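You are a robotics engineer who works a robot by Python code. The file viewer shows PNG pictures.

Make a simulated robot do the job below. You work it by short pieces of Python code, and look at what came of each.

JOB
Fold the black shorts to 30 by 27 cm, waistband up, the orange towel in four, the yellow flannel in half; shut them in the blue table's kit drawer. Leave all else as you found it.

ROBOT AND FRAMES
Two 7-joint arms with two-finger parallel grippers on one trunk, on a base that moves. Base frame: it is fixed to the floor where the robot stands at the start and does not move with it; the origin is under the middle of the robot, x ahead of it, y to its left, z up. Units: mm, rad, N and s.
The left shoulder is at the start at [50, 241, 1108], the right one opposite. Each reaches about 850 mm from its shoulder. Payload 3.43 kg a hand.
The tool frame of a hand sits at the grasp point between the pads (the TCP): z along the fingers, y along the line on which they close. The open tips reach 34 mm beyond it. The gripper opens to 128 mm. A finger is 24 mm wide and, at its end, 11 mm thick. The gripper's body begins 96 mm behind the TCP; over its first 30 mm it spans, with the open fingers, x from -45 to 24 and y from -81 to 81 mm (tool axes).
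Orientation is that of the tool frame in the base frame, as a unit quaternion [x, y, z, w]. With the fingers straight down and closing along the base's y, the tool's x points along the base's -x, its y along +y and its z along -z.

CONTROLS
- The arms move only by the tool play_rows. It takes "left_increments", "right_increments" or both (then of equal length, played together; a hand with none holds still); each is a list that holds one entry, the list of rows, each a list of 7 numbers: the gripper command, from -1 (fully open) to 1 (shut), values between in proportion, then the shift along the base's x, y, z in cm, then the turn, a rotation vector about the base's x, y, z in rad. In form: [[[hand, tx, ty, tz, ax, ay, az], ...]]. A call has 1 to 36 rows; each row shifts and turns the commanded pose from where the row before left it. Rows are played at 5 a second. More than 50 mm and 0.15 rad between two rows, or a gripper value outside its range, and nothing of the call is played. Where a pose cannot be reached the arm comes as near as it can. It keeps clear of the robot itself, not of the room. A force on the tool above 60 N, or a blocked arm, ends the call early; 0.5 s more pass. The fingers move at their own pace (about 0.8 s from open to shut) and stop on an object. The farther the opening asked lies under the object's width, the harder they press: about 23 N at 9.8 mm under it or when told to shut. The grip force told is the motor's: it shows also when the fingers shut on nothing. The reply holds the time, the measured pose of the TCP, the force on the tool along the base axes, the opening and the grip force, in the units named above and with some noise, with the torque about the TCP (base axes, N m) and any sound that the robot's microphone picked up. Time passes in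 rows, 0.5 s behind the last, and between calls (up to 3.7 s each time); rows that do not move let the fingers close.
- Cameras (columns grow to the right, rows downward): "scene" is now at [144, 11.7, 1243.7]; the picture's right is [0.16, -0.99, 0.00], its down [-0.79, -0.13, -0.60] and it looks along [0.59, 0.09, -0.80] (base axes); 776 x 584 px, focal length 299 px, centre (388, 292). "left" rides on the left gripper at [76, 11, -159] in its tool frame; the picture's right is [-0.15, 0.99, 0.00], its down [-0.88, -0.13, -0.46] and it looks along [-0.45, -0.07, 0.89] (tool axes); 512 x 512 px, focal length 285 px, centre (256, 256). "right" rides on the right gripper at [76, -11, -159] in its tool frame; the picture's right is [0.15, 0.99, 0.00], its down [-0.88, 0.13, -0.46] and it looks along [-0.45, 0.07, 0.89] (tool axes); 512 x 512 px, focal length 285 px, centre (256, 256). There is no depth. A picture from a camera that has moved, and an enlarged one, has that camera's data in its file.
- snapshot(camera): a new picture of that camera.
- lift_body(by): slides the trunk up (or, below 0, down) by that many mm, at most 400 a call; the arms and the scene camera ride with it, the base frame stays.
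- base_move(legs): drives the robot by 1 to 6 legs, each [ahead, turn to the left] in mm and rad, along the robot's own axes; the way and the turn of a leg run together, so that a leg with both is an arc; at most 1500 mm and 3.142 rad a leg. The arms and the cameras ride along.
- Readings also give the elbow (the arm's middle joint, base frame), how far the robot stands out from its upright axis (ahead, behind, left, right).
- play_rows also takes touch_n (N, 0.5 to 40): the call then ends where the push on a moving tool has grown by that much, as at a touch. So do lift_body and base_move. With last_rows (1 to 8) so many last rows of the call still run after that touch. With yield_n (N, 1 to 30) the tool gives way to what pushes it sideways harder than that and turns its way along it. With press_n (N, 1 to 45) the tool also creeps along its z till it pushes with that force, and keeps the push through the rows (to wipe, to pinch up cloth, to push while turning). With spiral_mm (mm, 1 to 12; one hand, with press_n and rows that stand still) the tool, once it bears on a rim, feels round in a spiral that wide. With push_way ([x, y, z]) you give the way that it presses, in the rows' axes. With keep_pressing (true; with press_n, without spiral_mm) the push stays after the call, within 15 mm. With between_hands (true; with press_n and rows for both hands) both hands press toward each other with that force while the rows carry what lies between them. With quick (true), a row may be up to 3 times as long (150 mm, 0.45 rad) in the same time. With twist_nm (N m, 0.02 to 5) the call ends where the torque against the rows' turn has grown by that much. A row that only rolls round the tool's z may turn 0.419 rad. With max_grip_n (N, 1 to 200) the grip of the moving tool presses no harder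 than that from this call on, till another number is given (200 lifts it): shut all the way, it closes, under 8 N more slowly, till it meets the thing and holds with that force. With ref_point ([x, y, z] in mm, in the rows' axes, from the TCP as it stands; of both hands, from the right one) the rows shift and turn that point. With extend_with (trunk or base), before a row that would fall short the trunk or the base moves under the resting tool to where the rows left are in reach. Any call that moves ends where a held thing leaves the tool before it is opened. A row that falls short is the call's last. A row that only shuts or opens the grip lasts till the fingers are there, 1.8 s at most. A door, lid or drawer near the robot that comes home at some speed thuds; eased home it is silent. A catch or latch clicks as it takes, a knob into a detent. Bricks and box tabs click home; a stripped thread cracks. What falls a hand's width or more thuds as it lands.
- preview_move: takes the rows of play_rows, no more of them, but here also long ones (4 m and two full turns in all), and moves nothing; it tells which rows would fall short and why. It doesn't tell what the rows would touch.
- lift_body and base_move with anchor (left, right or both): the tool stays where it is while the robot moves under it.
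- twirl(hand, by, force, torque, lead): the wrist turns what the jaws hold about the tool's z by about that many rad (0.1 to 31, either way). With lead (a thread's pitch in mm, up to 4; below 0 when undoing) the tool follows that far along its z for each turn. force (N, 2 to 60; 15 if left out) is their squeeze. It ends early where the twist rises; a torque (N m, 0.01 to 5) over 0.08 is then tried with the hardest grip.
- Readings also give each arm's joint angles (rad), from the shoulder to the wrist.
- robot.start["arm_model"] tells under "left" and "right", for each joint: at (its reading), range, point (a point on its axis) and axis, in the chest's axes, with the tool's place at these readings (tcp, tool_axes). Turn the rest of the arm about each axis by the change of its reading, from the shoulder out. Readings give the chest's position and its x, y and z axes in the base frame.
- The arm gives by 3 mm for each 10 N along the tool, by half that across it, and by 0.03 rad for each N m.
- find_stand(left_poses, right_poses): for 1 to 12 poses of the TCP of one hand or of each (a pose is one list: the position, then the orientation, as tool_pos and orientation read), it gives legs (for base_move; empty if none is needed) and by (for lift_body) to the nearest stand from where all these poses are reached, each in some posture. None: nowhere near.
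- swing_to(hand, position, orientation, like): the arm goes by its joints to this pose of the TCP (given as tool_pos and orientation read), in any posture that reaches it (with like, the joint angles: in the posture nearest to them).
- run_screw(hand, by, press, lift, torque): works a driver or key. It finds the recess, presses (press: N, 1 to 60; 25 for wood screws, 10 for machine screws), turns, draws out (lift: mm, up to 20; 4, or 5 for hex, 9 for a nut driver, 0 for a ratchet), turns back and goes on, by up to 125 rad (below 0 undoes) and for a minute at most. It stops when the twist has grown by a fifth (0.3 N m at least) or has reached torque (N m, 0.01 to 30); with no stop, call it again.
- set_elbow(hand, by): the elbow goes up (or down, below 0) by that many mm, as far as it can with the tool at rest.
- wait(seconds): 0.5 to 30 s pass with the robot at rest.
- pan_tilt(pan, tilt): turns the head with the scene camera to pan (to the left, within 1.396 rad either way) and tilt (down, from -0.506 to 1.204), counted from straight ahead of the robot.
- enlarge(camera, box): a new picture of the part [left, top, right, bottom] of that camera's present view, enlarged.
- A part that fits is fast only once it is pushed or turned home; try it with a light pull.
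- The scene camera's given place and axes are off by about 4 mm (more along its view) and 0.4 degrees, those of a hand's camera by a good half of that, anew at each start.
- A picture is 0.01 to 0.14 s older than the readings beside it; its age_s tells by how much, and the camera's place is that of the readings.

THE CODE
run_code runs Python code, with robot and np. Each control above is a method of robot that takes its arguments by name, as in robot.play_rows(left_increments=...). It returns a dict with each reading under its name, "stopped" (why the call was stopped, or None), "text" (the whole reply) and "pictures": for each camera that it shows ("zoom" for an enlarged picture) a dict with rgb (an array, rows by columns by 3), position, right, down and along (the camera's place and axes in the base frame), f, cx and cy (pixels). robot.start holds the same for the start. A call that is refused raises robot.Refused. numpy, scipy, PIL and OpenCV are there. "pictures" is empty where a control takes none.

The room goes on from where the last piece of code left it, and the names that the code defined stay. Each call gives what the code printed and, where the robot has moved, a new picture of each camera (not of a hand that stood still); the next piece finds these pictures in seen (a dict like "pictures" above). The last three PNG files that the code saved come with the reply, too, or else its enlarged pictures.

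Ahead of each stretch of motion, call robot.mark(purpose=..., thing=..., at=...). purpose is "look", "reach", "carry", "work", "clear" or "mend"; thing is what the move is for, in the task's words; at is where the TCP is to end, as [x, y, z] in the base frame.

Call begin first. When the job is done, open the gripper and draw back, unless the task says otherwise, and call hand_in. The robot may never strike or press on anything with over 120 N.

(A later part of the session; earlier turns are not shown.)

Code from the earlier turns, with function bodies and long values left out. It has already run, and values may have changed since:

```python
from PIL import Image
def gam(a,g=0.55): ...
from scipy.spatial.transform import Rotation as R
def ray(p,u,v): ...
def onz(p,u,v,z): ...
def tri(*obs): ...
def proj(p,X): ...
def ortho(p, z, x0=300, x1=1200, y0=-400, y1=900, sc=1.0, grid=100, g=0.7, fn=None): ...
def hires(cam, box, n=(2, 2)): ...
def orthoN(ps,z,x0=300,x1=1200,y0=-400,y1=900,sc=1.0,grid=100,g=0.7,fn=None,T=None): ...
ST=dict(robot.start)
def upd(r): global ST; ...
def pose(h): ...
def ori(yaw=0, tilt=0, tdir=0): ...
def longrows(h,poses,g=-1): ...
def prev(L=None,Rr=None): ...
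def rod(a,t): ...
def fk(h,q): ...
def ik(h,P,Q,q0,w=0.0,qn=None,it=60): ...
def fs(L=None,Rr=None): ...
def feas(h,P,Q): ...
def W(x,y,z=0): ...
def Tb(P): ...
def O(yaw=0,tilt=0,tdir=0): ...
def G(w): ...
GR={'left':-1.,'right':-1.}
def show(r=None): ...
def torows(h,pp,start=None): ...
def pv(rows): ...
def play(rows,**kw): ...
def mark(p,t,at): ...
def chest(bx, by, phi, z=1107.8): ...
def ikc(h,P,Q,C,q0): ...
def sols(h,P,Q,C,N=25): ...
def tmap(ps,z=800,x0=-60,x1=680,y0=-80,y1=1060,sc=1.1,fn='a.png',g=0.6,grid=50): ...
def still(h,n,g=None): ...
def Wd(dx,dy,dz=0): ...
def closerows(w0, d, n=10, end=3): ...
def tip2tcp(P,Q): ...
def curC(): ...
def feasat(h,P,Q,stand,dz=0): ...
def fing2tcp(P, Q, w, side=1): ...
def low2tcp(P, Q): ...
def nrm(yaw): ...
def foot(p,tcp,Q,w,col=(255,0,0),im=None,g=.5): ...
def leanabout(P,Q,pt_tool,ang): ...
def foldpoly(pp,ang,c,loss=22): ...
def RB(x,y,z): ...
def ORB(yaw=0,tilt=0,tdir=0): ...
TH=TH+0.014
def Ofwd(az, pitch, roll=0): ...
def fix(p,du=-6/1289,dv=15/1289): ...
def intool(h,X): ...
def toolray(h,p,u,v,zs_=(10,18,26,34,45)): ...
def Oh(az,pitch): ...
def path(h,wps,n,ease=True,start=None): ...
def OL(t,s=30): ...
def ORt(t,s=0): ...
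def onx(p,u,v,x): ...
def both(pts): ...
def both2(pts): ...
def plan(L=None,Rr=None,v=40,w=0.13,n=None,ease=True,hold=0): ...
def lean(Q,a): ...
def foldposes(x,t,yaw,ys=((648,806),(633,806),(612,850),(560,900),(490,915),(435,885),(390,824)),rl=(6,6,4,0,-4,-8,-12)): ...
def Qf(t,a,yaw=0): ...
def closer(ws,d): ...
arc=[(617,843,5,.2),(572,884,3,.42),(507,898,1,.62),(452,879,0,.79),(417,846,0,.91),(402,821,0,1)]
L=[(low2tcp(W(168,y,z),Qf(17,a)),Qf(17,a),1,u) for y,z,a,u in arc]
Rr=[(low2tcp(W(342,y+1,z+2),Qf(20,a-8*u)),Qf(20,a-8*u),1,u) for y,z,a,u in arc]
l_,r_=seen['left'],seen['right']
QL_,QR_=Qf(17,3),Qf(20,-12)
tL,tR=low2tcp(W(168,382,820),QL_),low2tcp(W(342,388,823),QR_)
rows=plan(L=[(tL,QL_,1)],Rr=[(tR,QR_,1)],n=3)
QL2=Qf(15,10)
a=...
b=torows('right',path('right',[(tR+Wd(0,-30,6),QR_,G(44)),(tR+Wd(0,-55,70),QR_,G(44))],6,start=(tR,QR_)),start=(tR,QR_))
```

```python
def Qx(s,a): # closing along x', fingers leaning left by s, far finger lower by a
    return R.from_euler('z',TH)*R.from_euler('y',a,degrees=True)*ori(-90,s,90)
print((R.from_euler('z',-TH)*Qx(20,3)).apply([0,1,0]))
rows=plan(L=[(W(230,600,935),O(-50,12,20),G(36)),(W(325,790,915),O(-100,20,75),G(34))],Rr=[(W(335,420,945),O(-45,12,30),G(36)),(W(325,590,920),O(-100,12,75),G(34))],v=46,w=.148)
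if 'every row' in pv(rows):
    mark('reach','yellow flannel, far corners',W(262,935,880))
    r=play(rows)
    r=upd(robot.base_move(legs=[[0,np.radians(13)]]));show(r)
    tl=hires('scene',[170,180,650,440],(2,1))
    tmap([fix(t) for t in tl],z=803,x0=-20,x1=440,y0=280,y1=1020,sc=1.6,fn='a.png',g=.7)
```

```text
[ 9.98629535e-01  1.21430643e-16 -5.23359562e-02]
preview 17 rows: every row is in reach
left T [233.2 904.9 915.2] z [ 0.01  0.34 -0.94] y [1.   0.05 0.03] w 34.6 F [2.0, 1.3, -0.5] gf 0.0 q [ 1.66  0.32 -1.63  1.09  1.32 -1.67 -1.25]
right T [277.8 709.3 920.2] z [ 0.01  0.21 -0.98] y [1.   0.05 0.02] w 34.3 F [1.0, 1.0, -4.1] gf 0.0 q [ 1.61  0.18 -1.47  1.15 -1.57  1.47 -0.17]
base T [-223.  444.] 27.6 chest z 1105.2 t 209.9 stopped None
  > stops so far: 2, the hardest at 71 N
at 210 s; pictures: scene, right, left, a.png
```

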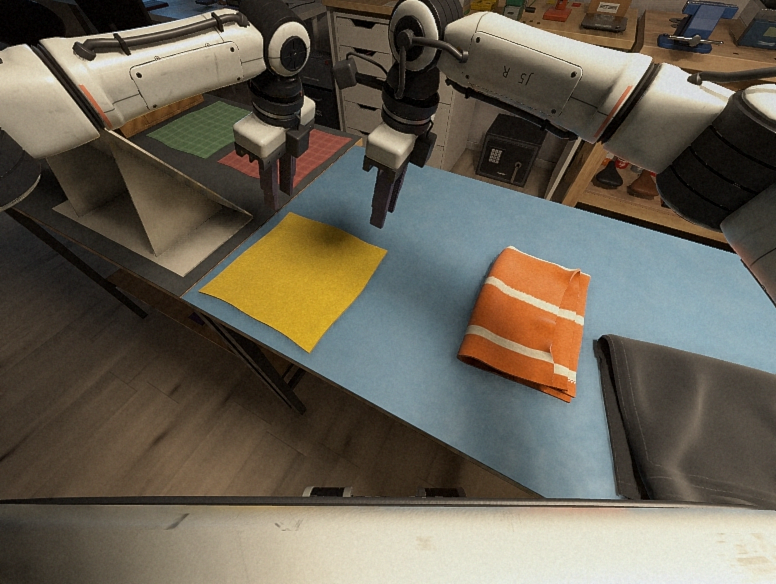

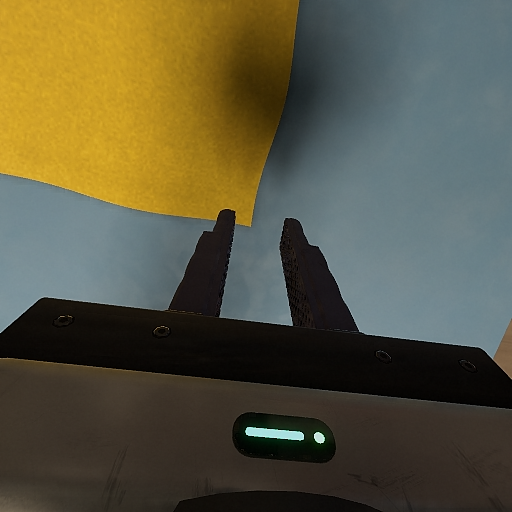

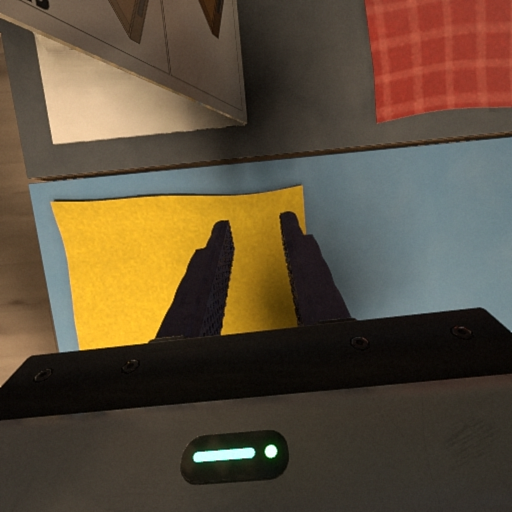

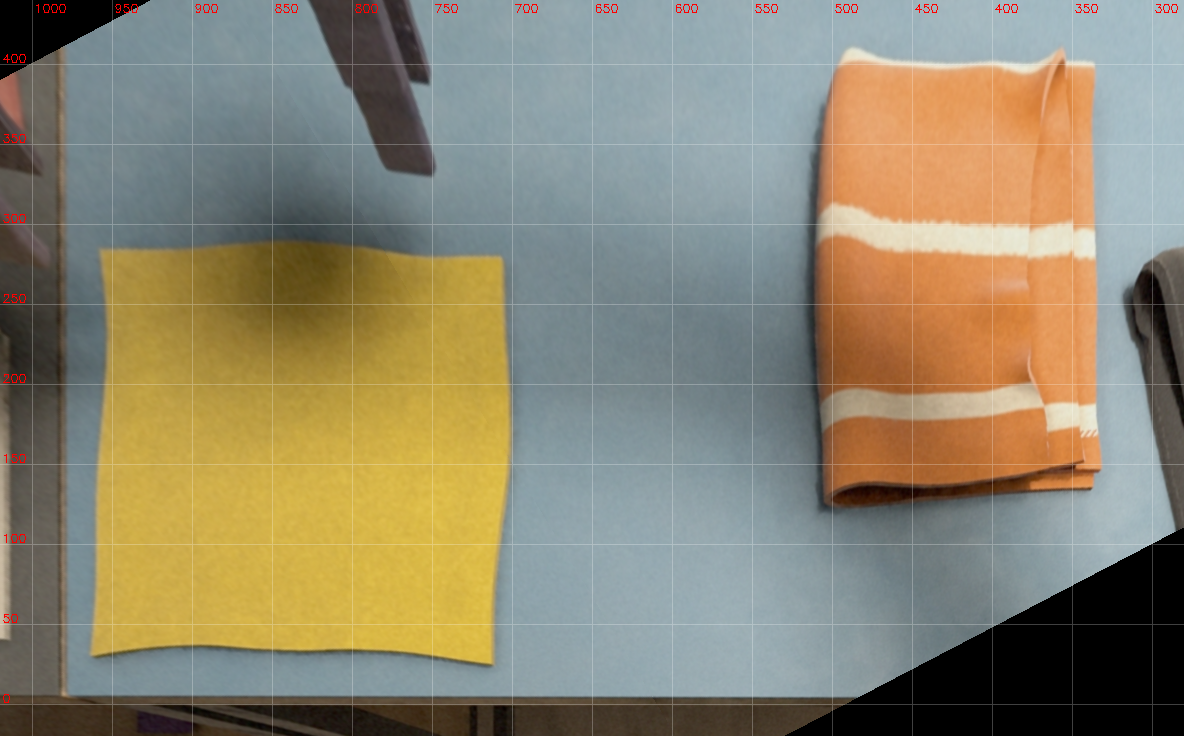

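```python
z=robot.enlarge(camera='scene',box=[440,240,660,405])['pictures']['zoom'];Image.fromarray(gam(z['rgb'],.8)).resize((1164,876),Image.LANCZOS).save('a.png')
l_,r_=seen['left'],seen['right']
print('left',[Tb(onz(l_,*uv,802.5)).round() for uv in[(302,186),(304,215),(51,201),(62,240)]])
print('right',[Tb(onz(r_,*uv,802.5)).round() for uv in[(251,226),(262,175),(289,90),(298,5)]])
print(Tb(ST['left_elbow']))
```

```text
left [array([280., 954., 802.]), array([280., 925., 802.]), array([ 26., 962., 802.]), array([ 30., 922., 802.])]
right [array([279., 705., 802.]), array([280., 757., 802.]), array([289., 835., 802.]), array([282., 899., 802.])]
[ -63.2170141   890.59941856 1132.        ]
at 210 s; pictures: a.png
```

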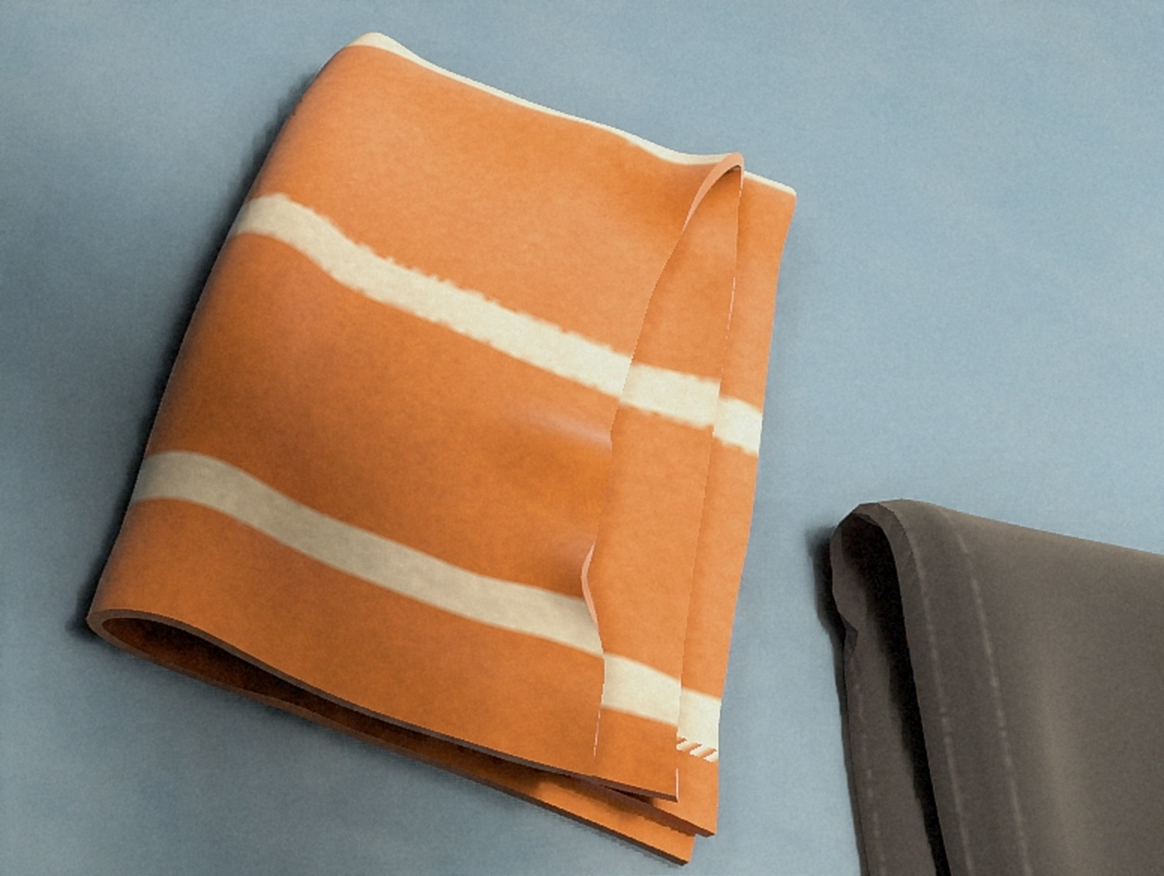

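```python
QL_,QR_=Qx(22,3.5),Qx(14,3.5)
rows=plan(L=[(low2tcp(W(262,925,845),QL_),QL_,G(32)),(low2tcp(W(268,927,808),QL_),QL_,G(32))],Rr=[(low2tcp(W(270,727,845),QR_),QR_,G(32)),(low2tcp(W(268,728,808),QR_),QR_,G(32))],v=26)
if 'every row' in pv(rows):
    mark('reach','yellow flannel, far corners',low2tcp(W(268,927,802),QL_))
    r=play(rows)
    r=play({h:still(h,5) for h in('left','right')},press_n=7);show(r)
    for h,n in(('left','a.png'),('right','b.png')):
        z=robot.enlarge(camera=h,box=[170,130,350,310])['pictures']['zoom'];Image.fromarray(gam(z['rgb'],.7)).save(n)
```

```text
preview 5 rows: every row is in reach
left T [269.5 926.9 837.7] z [-0.06  0.37 -0.93] y [ 1.    0.   -0.06] w 31.4 F [2.3, -0.6, 2.6] gf 0.4 q [ 1.52  0.05 -1.68  0.55  1.25 -1.54 -1.54]
right T [270.1 732.8 837.2] z [-0.06  0.24 -0.97] y [ 1.    0.   -0.06] w 31.2 F [0.1, -2.4, 6.2] gf 0.1 q [ 1.46  0.11 -1.5   1.03 -1.59  1.33 -0.18]
base T [-223.  444.] 27.6 chest z 1105.3 t 212.6 stopped None
  > left joints allow a turn about the tool's z of: [1.396, -4.538]
  > right joints allow a turn about the tool's z of: [3.142, -2.793]
  > stops so far: 2, the hardest at 71 N
at 213 s; pictures: scene, right, left, a.png, b.png
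```

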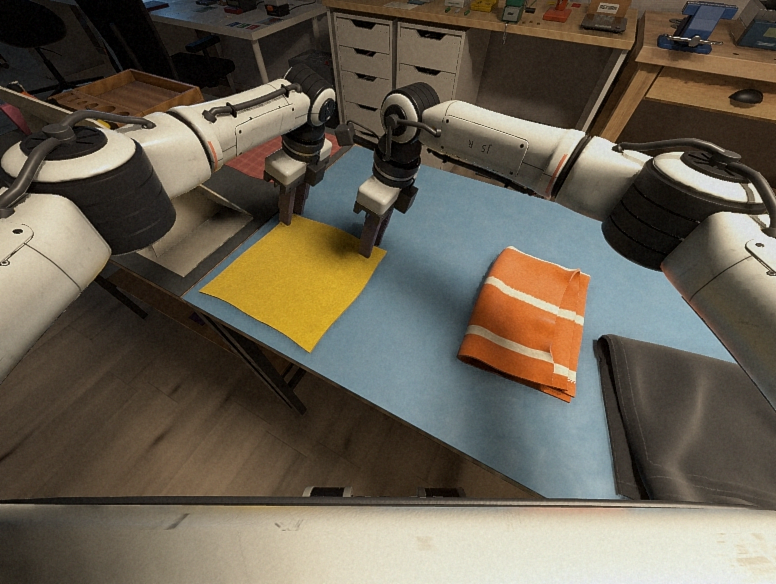

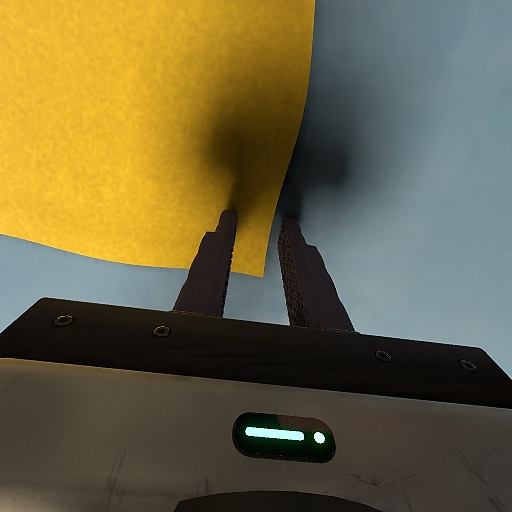

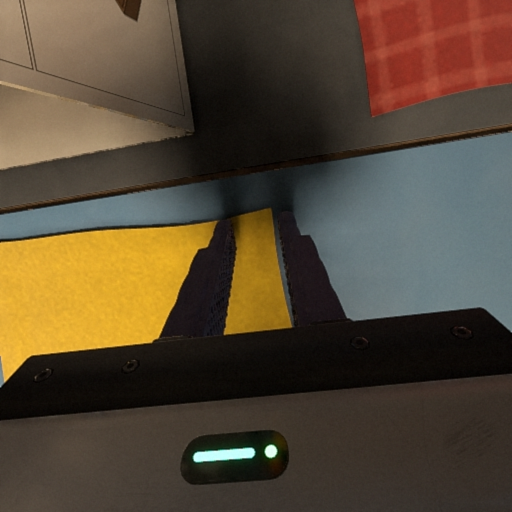

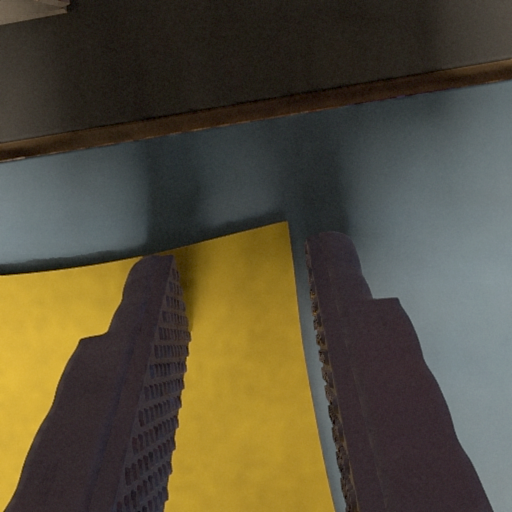

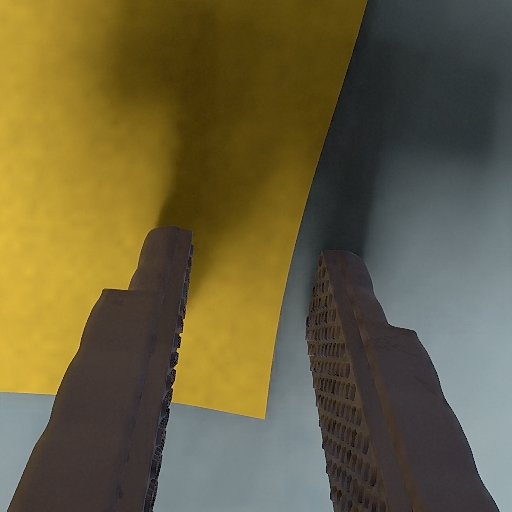

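```python
r=play({h:closer([27,23,19,15],(-12,0)) for h in('left','right')},press_n=7);show(r)
z=robot.enlarge(camera='left',box=[170,130,350,310])['pictures']['zoom'];Image.fromarray(gam(z['rgb'],.7)).save('c.png')
if min(ST['left_width'],ST['right_width'])>1.5:
    pL,qL=pose('left');pR,qR=pose('right')
    yL=Tb(pL+qL.apply([0,0,34]))[1];yR=Tb(pR+qR.apply([0,0,34]))[1];print(yL,yR)
    arc=[(240,838,2,.2),(202,868,-2,.42),(150,878,-7,.62),(102,865,-12,.79),(74,841,-15,.91),(62,820,-16,1)]
    L=[(tip2tcp(W(x+2,yL+6*u,z+2),Qx(22,a)),Qx(22,a),1,u) for x,z,a,u in arc]
    Rr=[(tip2tcp(W(x-1,yR+7*u,z),Qx(14+4*u,a)),Qx(14+4*u,a),1,u) for x,z,a,u in arc]
    rows=plan(L=L,Rr=Rr,v=30,hold=1)
    if 'every row' in pv(rows):
        mark('work','yellow flannel, fold in half',L[-1][0])
        r=play(rows);show(r)
        for h,n in(('left','a.png'),('right','b.png')):
            z=robot.enlarge(camera=h,box=[130,80,430,380])['pictures']['zoom'];Image.fromarray(gam(z['rgb'],.7)).save(n);globals()['z_'+h]=z
```

```text
left T [258.7 927.2 837.6] z [-0.05  0.38 -0.92] y [ 1.    0.   -0.05] w 7.2 F [4.3, 0.3, 6.9] gf 6.2 q [ 1.52  0.14 -1.67  0.71  1.24 -1.55 -1.46]
right T [258.9 733.8 838.9] z [-0.05  0.25 -0.97] y [ 1.   -0.   -0.05] w 8.4 F [2.2, 0.5, 6.7] gf 18.5 q [ 1.46  0.13 -1.51  1.09 -1.61  1.32 -0.13]
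base T [-223.  444.] 27.6 chest z 1105.2 t 219.2 stopped None
  > left joints allow a turn about the tool's z of: [1.396, -4.538]
  > right joints allow a turn about the tool's z of: [3.142, -2.793]
  > stops so far: 2, the hardest at 71 N
940.2245814968197 742.230996525341
preview 14 rows: every row is in reach
left T [ 54.8 934.5 847.8] z [ 0.25  0.36 -0.9 ] y [ 0.96 -0.01  0.26] w 6.0 F [2.0, -1.7, 0.8] gf 2.9 q [ 1.5   1.07 -1.65  2.11  1.02 -1.47 -0.92]
right T [ 50.5 738.3 846.6] z [ 0.26  0.31 -0.91] y [0.96 0.   0.27] w 3.6 F [2.6, 2.0, 2.8] gf 23.0 q [ 1.57 -0.08 -1.7   1.77 -2.02  1.41  0.79]
base T [-223.  444.] 27.6 chest z 1103.7 t 223.6 stopped None
  > left joints allow a turn about the tool's z of: [2.094, -4.014]
  > right joints allow a turn about the tool's z of: [2.793, -3.84]
  > stops so far: 2, the hardest at 71 N
at 224 s; pictures: scene, right, left, c.png, a.png, b.png
```

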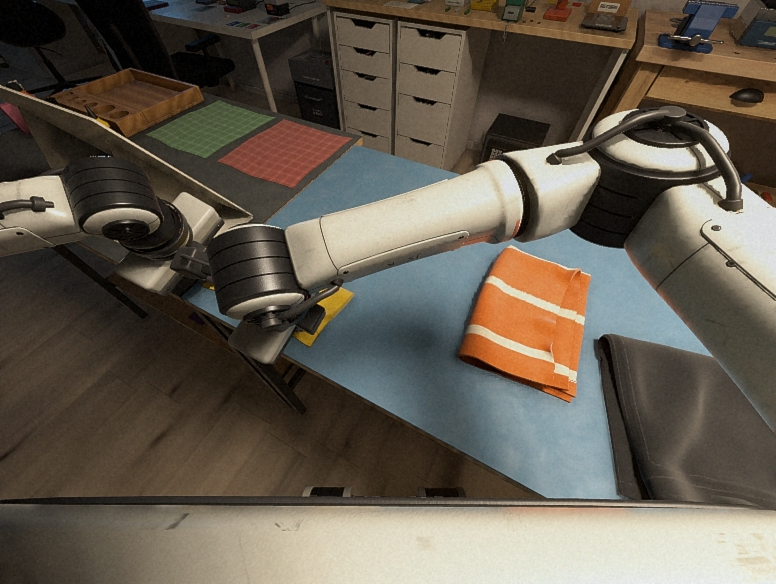

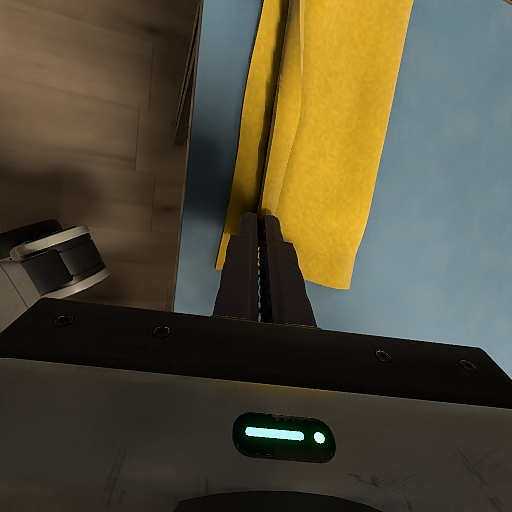

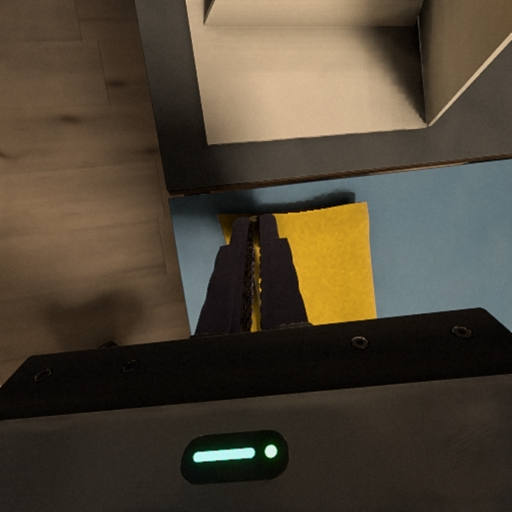

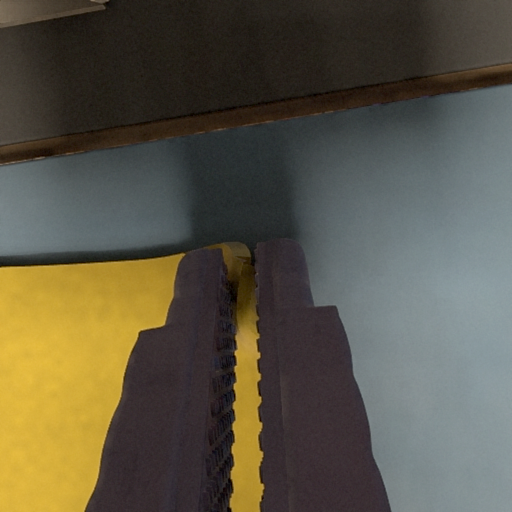

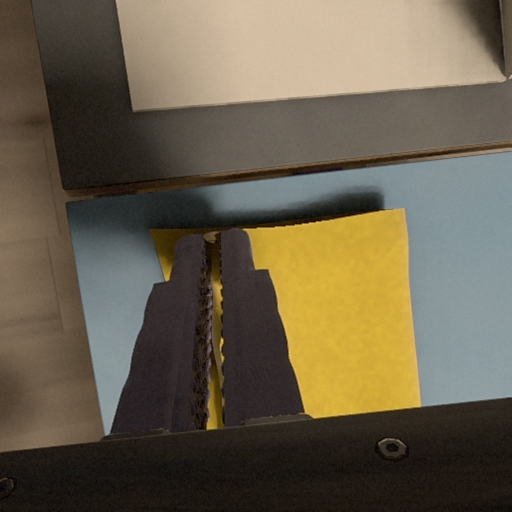

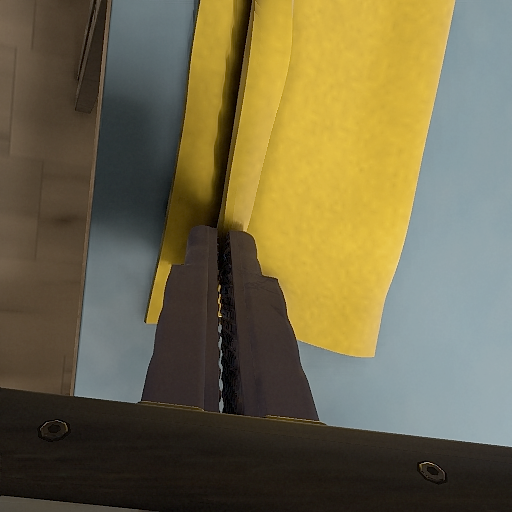

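```python
l_,r_=seen['left'],seen['right']
print('left',[Tb(onz(l_,*uv,z)).round() for uv,z in[((218,214),803),((368,203),812),((375,315),812)]])
print('right',[Tb(onz(r_,*uv,z)).round() for uv,z in[((215,269),803),((240,130),803),((263,5),803),((349,289),812),((372,200),812),((412,5),812)]])
```

```text
left [array([ 38., 964., 803.]), array([159., 956., 812.]), array([155., 863., 812.])]
right [array([ 36., 715., 803.]), array([ 41., 817., 803.]), array([ 46., 899., 803.]), array([153., 708., 812.]), array([158., 785., 812.]), array([159., 932., 812.])]
at 224 s; pictures: none, as the robot has not moved
```

```python
pL,qL=pose('left');pR,qR=pose('right')
rows={h:still(h,3,G(26)) for h in('left','right')};GR['left']=GR['right']=G(26)
pl=plan(L=[(pL+Wd(-22,0,14),qL,G(28),.16),(pL+Wd(-35,-12,70),Qx(20,-10),G(34),.38),(RB(370,360,990),ORB(-60,5,0),G(50),1)],
        Rr=[(pR+Wd(-22,0,14),qR,G(28),.16),(pR+Wd(-20,-40,75),Qx(16,-8),G(34),.38),(RB(400,-170,990),ORB(-60,8,0),G(50),1)],v=48,w=.14)
rows={h:rows[h]+pl[h] for h in rows}
if 'every row' in pv(rows):
    mark('clear','yellow flannel',RB(370,360,990))
    r=play(rows);show(r)
    z=robot.enlarge(camera='scene',box=[185,220,385,370])['pictures']['zoom'];Image.fromarray(gam(z['rgb'],.8)).save('a.png')
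    tmap([fix(z)],z=806,x0=-20,x1=260,y0=660,y1=1020,sc=2,fn='b.png',g=.7)
```

```text
preview 19 rows: every row is in reach
left T [-62.6 935.  990.4] z [ 0.08  0.04 -1.  ] y [0.53 0.85 0.08] w 49.2 F [2.0, 0.8, 1.6] gf 0.0 q [ 1.78  1.36 -1.38  2.08  1.75 -1.83 -0.3 ]
right T [210.5 477.8 988.3] z [ 0.13  0.06 -0.99] y [0.53 0.84 0.12] w 49.4 F [0.1, -0.1, 0.1] gf 0.0 q [ 1.74  0.79 -1.34  2.07 -1.44  1.78 -0.79]
base T [-223.  444.] 27.6 chest z 1103.2 t 229.2 stopped None
  > left joints allow a turn about the tool's z of: [2.618, -3.316]
  > right joints allow a turn about the tool's z of: [3.84, -2.094]
  > stops so far: 2, the hardest at 71 N
at 229 s; pictures: scene, right, left, a.png, b.png
```

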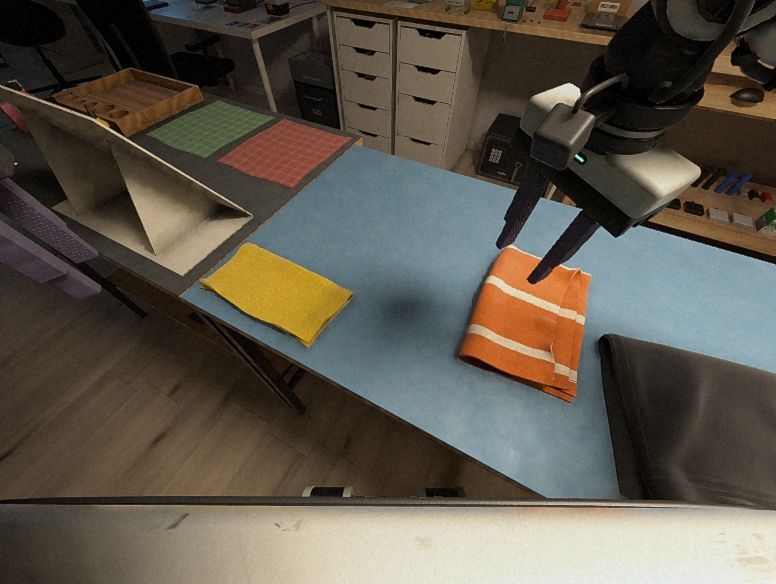

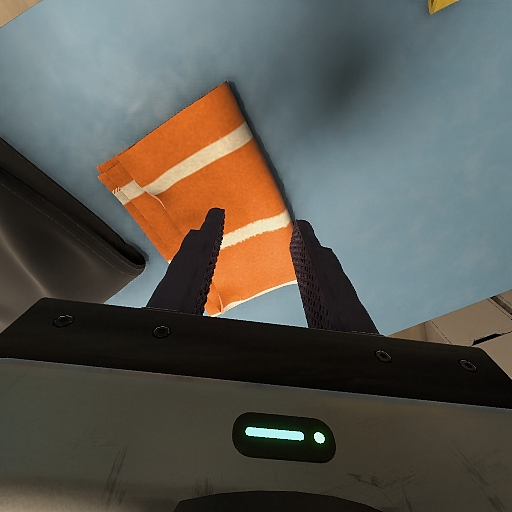

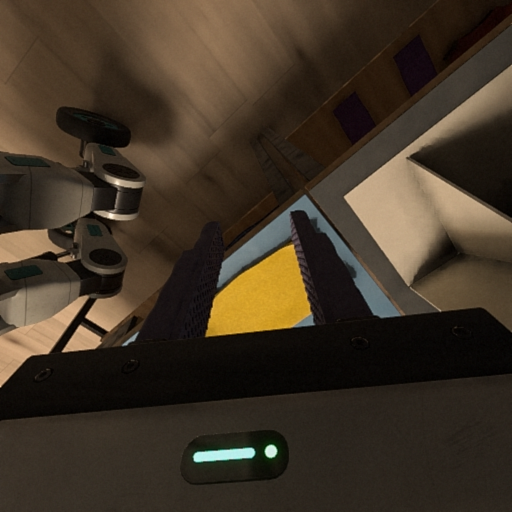

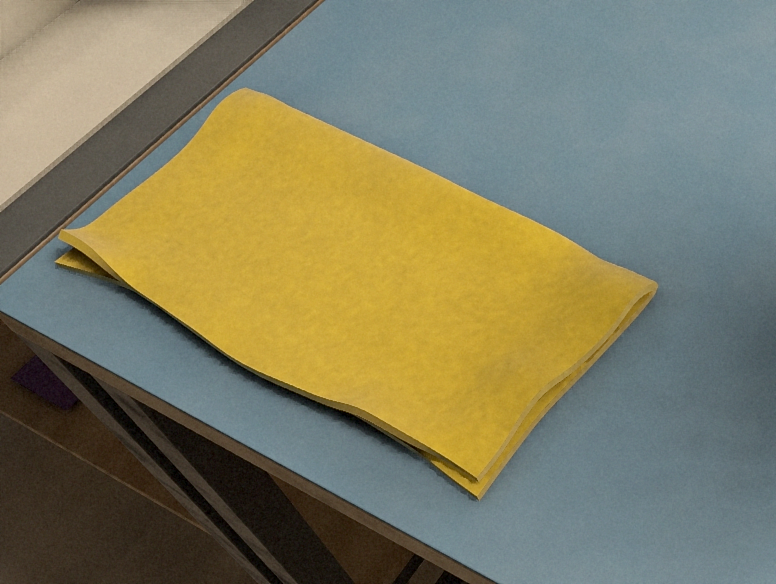

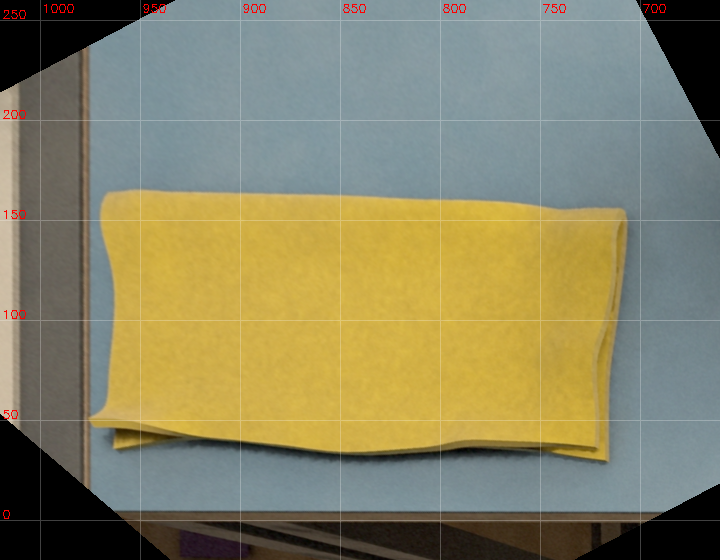

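```python
mark('reach','kit drawer',W(207,231,988))
r=upd(robot.base_move(legs=[[-140,0],[0,np.radians(-54.6)],[143,0],[0,np.radians(39)]]));show(r)
mark('look','kit drawer',pose('right')[0])
r=upd(robot.pan_tilt(pan=-0.5,tilt=0.95))
s_=robot.snapshot(camera='scene')['pictures']['scene']
tl=hires('scene',[60,150,700,460],(2,2))
tmap([fix(s_)]+[fix(t) for t in tl],z=800,x0=-60,x1=660,y0=-120,y1=900,sc=1.2,fn='a.png');
```

```text
left T [ 59.8 749.8 990. ] z [ 0.09  0.02 -1.  ] y [0.73 0.68 0.08] w 49.2 F [1.4, 0.3, 2.1] gf 0.1 q [ 1.78  1.36 -1.38  2.08  1.75 -1.83 -0.3 ]
right T [208.1 239.  988.1] z [ 0.14  0.02 -0.99] y [0.72 0.68 0.12] w 49.4 F [-1.3, -2.0, -2.4] gf 0.0 q [ 1.73  0.79 -1.34  2.07 -1.44  1.78 -0.8 ]
base T [-220.  317.] 13.1 chest z 1103.1 t 235.8 stopped None
  > stops so far: 2, the hardest at 71 N
at 237 s; pictures: scene, right, left, a.png
```

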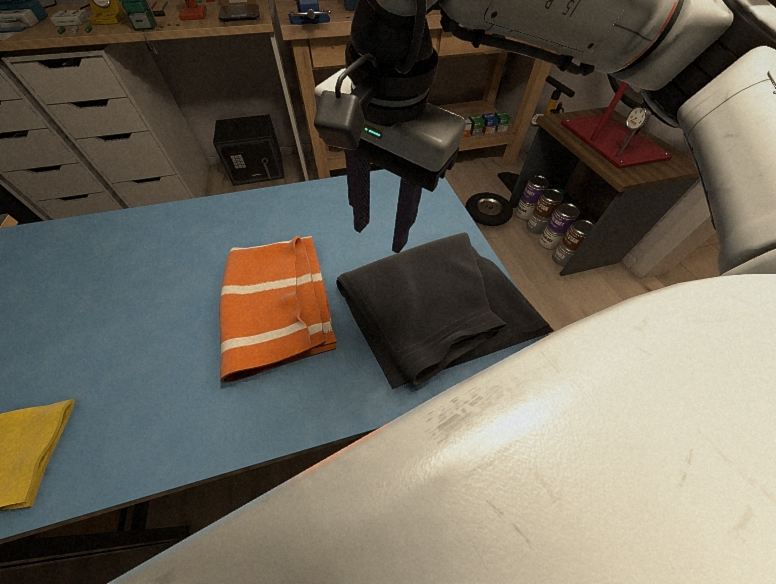

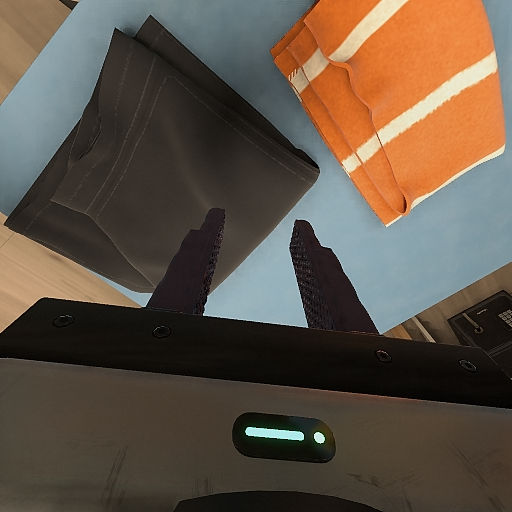

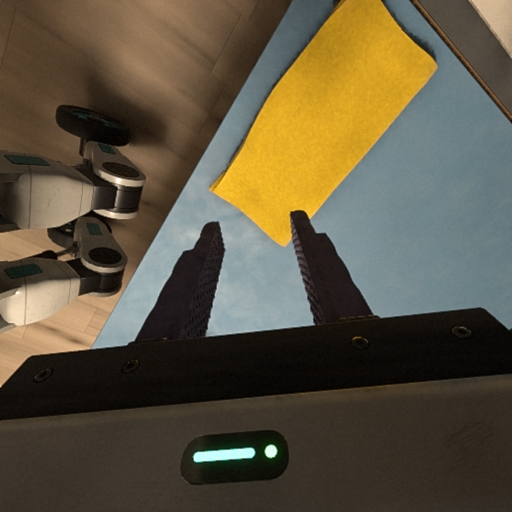

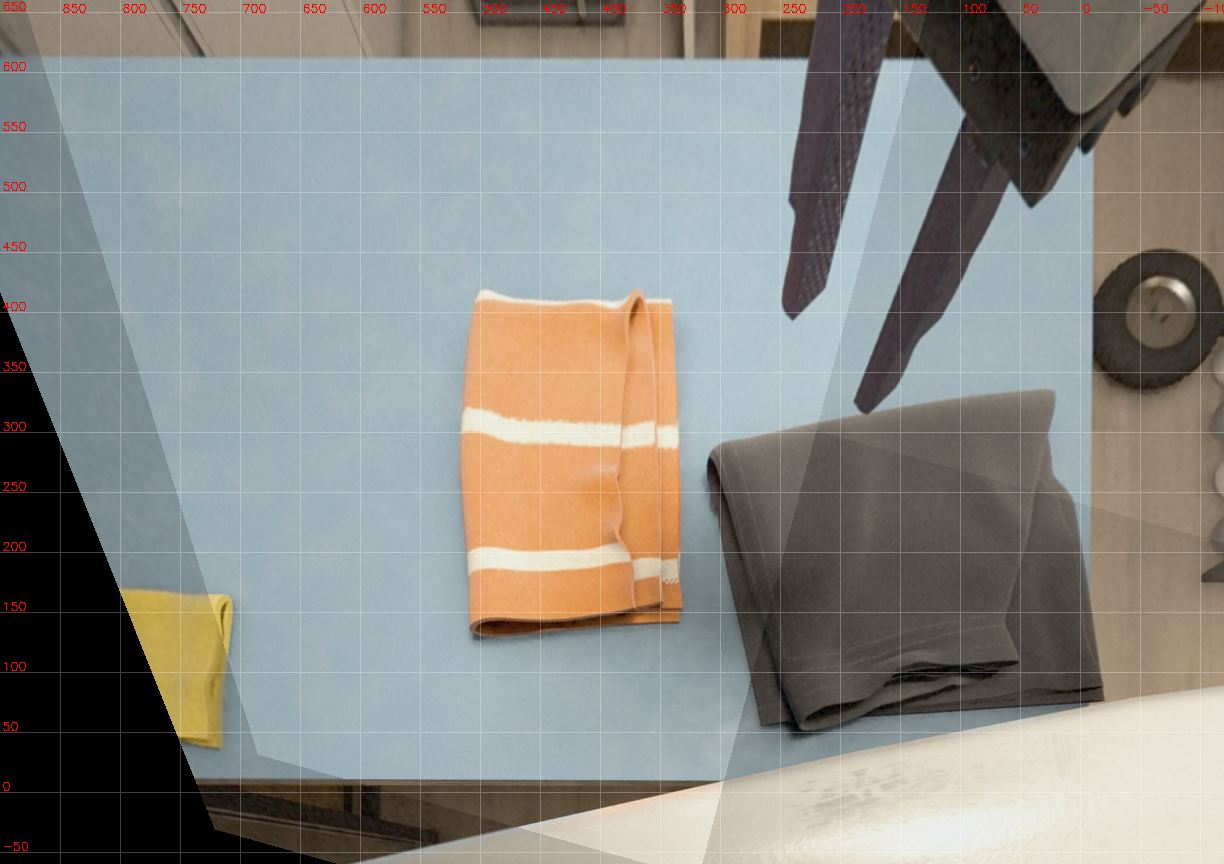

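```python
QH=Qf(22,-27)
HB=np.array([262,-53,678.])
pre=W(*HB)-QH.apply([0,0,20+60])
rows=plan(Rr=[(W(235,20,960),O(-25,12,20),G(44)),(W(225,-105,860),Qf(20,-20),G(34)),(pre,QH,G(30))],v=44,hold=1)
if 'every row' in pv(rows):
    mark('reach','kit drawer handle',W(*HB)-QH.apply([0,0,20]))
    r=play(rows);show(r)
    zh=robot.enlarge(camera='right',box=[110,0,410,300])['pictures']['zoom'];Image.fromarray(gam(zh['rgb'],.7)).save('a.png')
```

```text
preview 19 rows: right hand would fall short: row 15, 16, 17, 18 (row 15: joint 7 at its end (1 is at the shoulder); short by 12.0 mm and 0.017 rad; another posture of the arm reaches the last pose; with extend_with the robot looks for a place from which the rows are in reach)
at 237 s; pictures: scene
```

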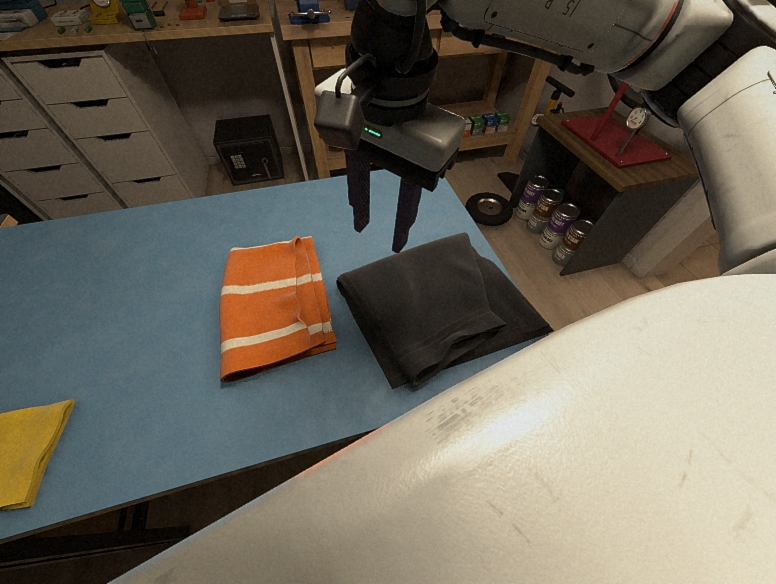

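```python
QH=Qf(22,-27,-180);QH2=Qf(22,-4,-180)
pre=W(*HB)-QH.apply([0,0,20+60])
wps=[(W(240,30,965),O(-105,12,20),G(44)),(W(228,-105,865),Qf(20,-18,-160),G(34)),(pre,QH,G(30))]
print(prev(Rr=[w[:2] for w in wps]+[(W(*HB)-QH.apply([0,0,20]),QH),(W(*(HB+[0,-150,0]))-Qf(22,-15,-180).apply([0,0,20]),Qf(22,-15,-180)),(W(*(HB+[0,-330,0]))-QH2.apply([0,0,20]),QH2)])['text'])
rows=plan(Rr=wps,v=44,w=.148,hold=1)
if 'every row' in pv(rows):
    mark('reach','kit drawer handle',W(*HB)-QH.apply([0,0,20]))
    r=play(rows);show(r)
    zh=robot.enlarge(camera='right',box=[110,0,410,300])['pictures']['zoom'];Image.fromarray(gam(zh['rgb'],.7)).save('a.png')
```

```text
every row is in reach
preview 23 rows: every row is in reach
left T [ 59.4 750.  989.9] z [ 0.09  0.02 -1.  ] y [0.73 0.68 0.08] w 49.2 F [0.1, -0.5, 1.6] gf 0.0 q [ 1.72  1.36 -1.32  2.08  1.74 -1.84 -0.3 ]
right T [232.1 -86.2 744. ] z [ 0.37  0.42 -0.83] y [ 0.   -0.89 -0.46] w 30.5 F [-0.4, -1.3, -0.9] gf 0.1 q [ 1.54  1.83 -2.1   1.78 -1.06  0.62 -0.14]
base T [-220.  317.] 13.1 chest z 1104.5 t 241.9 stopped None
  > right joints allow a turn about the tool's z of: [3.316, -2.967]
  > stops so far: 2, the hardest at 71 N
at 242 s; pictures: scene, right, a.png
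```

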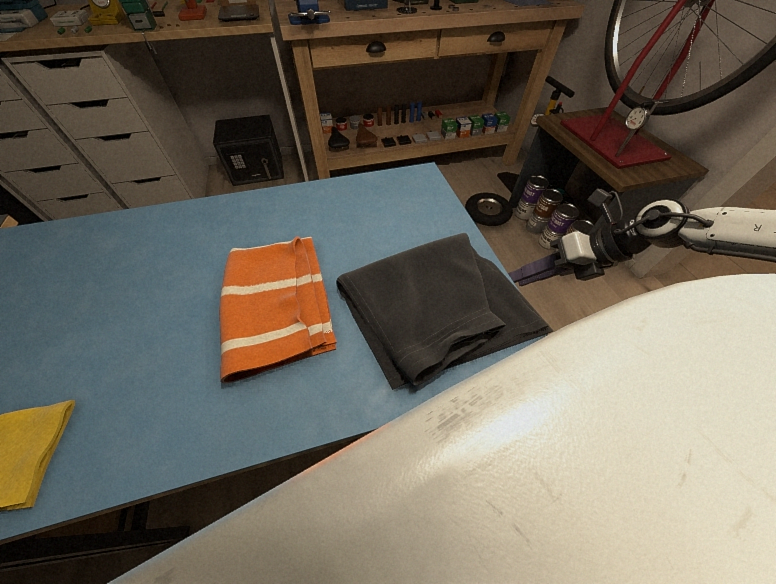

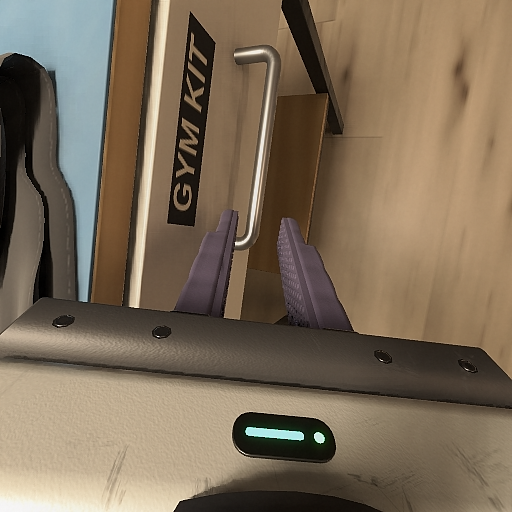

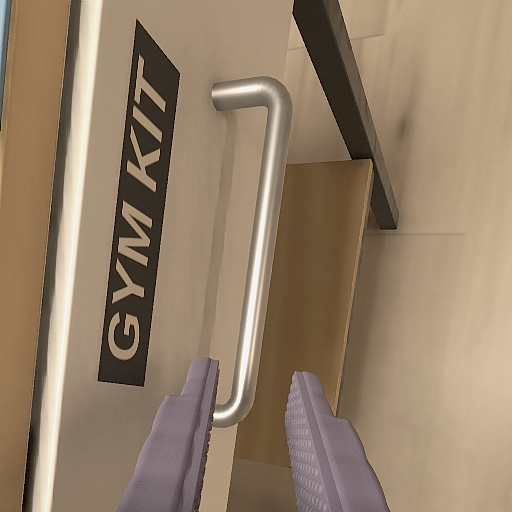

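```python
import inspect
for n,(u,v) in dict(farbend=(283,92),nearbend=(243,415),mid=(262,250)).items():
    for z in (672,678,684):
        print(n,z,np.round(Tb(onz(zh,u,v,z)),1))
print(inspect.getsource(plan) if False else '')
print(pose('right'))
r=robot.snapshot(camera='right')
from PIL import Image
Image.fromarray(r['pictures']['right']['rgb']).resize((1024,1024),Image.LANCZOS).save('a.png')
r2=robot.snapshot(camera='scene')
Image.fromarray(r2['pictures']['scene']['rgb']).save('b.png')
```

```text
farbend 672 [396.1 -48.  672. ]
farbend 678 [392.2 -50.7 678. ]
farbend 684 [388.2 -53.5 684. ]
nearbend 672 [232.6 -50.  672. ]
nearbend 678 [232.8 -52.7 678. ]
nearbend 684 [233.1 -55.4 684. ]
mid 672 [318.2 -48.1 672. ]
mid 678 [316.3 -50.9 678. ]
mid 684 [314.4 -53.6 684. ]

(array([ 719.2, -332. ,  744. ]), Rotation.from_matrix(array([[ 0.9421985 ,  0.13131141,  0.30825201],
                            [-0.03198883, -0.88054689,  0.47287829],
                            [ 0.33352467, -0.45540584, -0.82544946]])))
at 242 s; pictures: a.png, b.png
```

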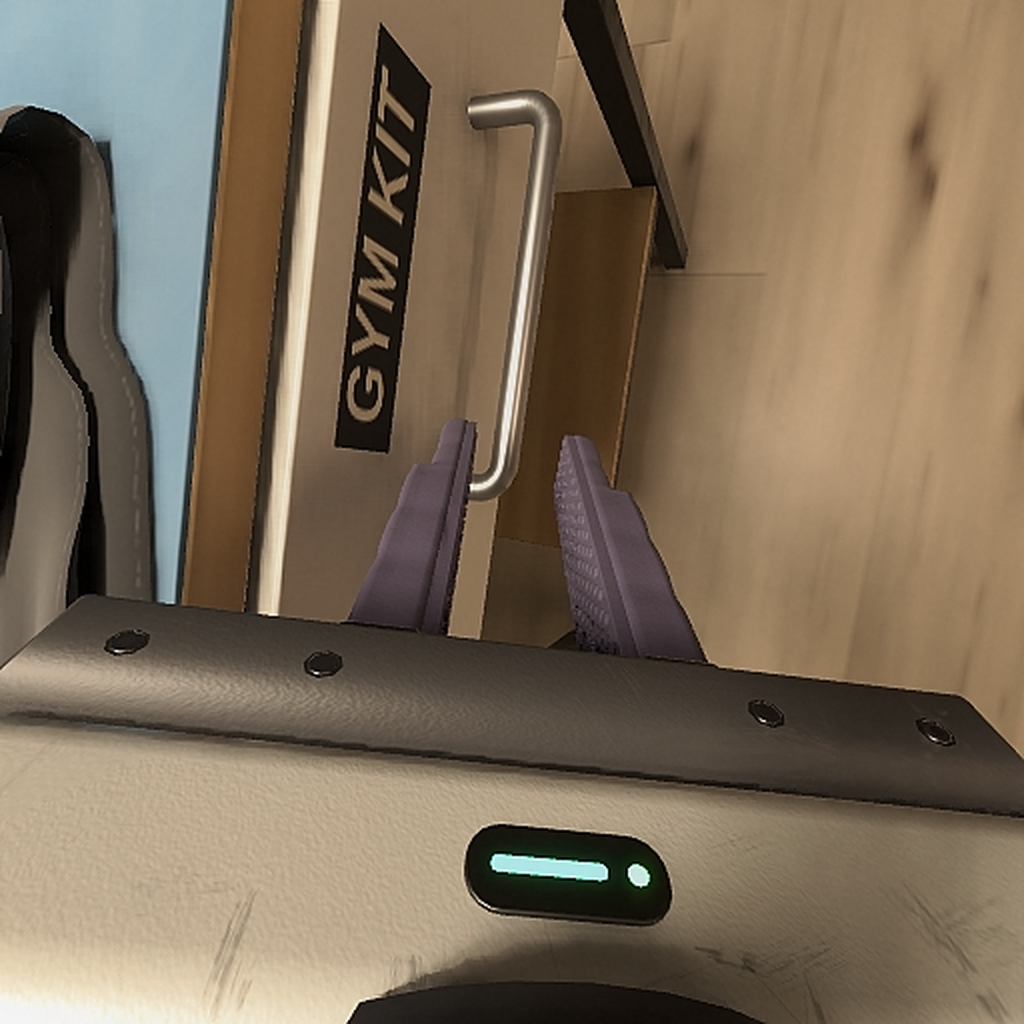

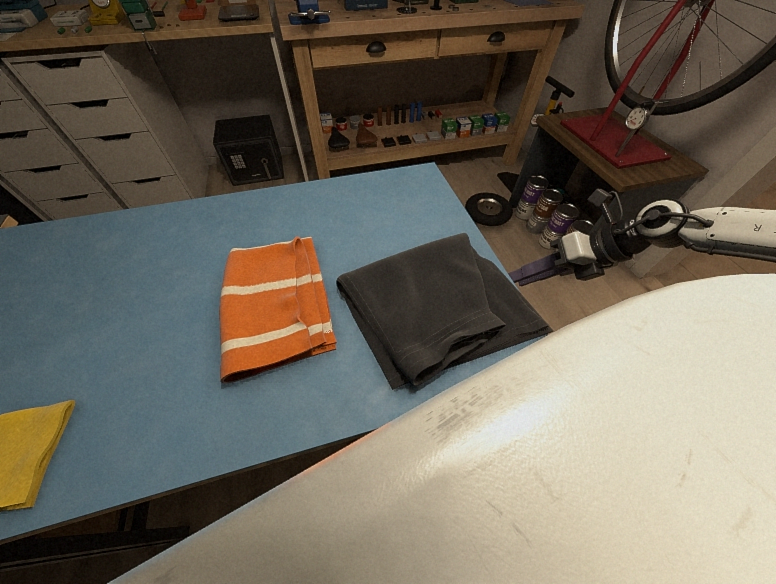

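```python
HB=[268,-53,678]
PG=W(*HB)-QH.apply([0,0,20])
print(Tb(PG),Tb(pose('right')[0]))
rows=plan(Rr=[(PG,QH,G(28))],v=12)
t=pv(rows)
if 'every row' in t:
    mark('reach','kit drawer handle',PG)
    r=play(rows,touch_n=9);show(r)
    if not r['stopped']:
        r=play({'right':still('right',3,1.0)});show(r)
```

```text
[260.50786813 -61.41865323 694.52253727] [232.09645617 -86.19021809 744.        ]
preview 7 rows: every row is in reach
left T [ 59.6 750.1 989.9] z [ 0.09  0.02 -1.  ] y [0.73 0.68 0.08] w 49.2 F [0.1, -0.5, 1.8] gf 0.1 q [ 1.72  1.36 -1.32  2.08  1.74 -1.84 -0.3 ]
right T [260.5 -61.8 694.5] z [ 0.37  0.42 -0.83] y [ 0.   -0.89 -0.46] w 27.4 F [1.5, -0.1, -2.9] gf 0.0 q [ 1.52  1.61 -2.25  1.66 -0.86  0.42 -0.27]
base T [-220.  317.] 13.1 chest z 1104.5 t 244.8 stopped None
  > right joints allow a turn about the tool's z of: [3.142, -2.793]
  > stops so far: 2, the hardest at 71 N
left T [ 59.3 750.2 989.8] z [ 0.09  0.02 -1.  ] y [0.73 0.68 0.08] w 49.2 F [0.5, -1.1, 1.4] gf 0.2 q [ 1.72  1.36 -1.32  2.08  1.74 -1.84 -0.3 ]
right T [260.4 -58.6 696.1] z [ 0.37  0.43 -0.82] y [ 0.01 -0.89 -0.46] w 11.8 F [-1.4, 4.2, 0.9] gf 23.4 q [ 1.52  1.61 -2.25  1.67 -0.87  0.42 -0.26]
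base T [-220.  317.] 13.1 chest z 1104.5 t 245.9 stopped None
  > right joints allow a turn about the tool's z of: [3.142, -2.793]
  > stops so far: 2, the hardest at 71 N
at 246 s; pictures: scene, right
```

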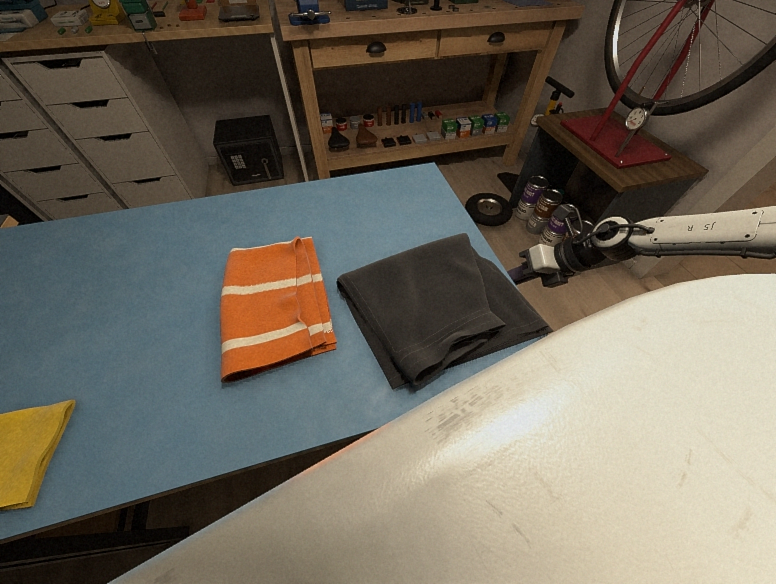

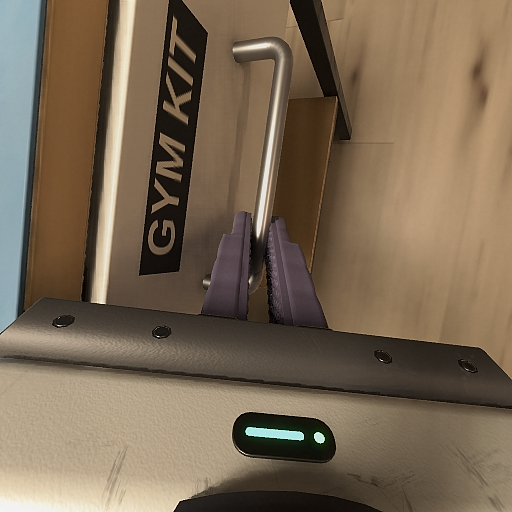

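```python
B0=pose('right')[0]+pose('right')[1].apply([0,0,20]);print(Tb(B0))
HB0=np.array([268,-50.5,679.])
def hpose(d,lean,fw=22):
    Q=Qf(fw,lean,-180);return W(HB0[0],HB0[1]-d,HB0[2])-Q.apply([0,0,20]),Q
for d in (330,360,390,420):
    print(d,[(lean,feas('right',*hpose(d,lean))) for lean in (-10,-4,2,8,14,20)])
for d,l in ((330,-4),(380,4),(400,10)):
    r=prev(Rr=[(*hpose(d*f,-27+(l+27)*f),1.0) for f in (0.25,.5,.75,1)]);print(d,l,r['text'][:300])
```

```text
[267.92972219 -50.14229478 679.62048977]
330 [(-10, False), (-4, False), (2, False), (8, False), (14, False), (20, False)]
360 [(-10, False), (-4, False), (2, False), (8, False), (14, False), (20, False)]
390 [(-10, False), (-4, False), (2, False), (8, False), (14, False), (20, False)]
420 [(-10, False), (-4, False), (2, False), (8, False), (14, False), (20, False)]
Traceback (most recent call last):
  File "code108", line 8, in <module>
    r=prev(Rr=[(*hpose(d*f,-27+(l+27)*f),1.0) for f in (0.25,.5,.75,1)]);print(d,l,r['text'][:300])
  File "code7", line 23, in prev
    if Rr: kw['right_increments']=[longrows('right',Rr)]
                                   ~~~~~~~~^^^^^^^^^^^^
  File "code7", line 16, in longrows
    for P,Q in poses:
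        ^^^
ValueError: too many values to unpack (expected 2)
at 246 s; pictures: scene
```

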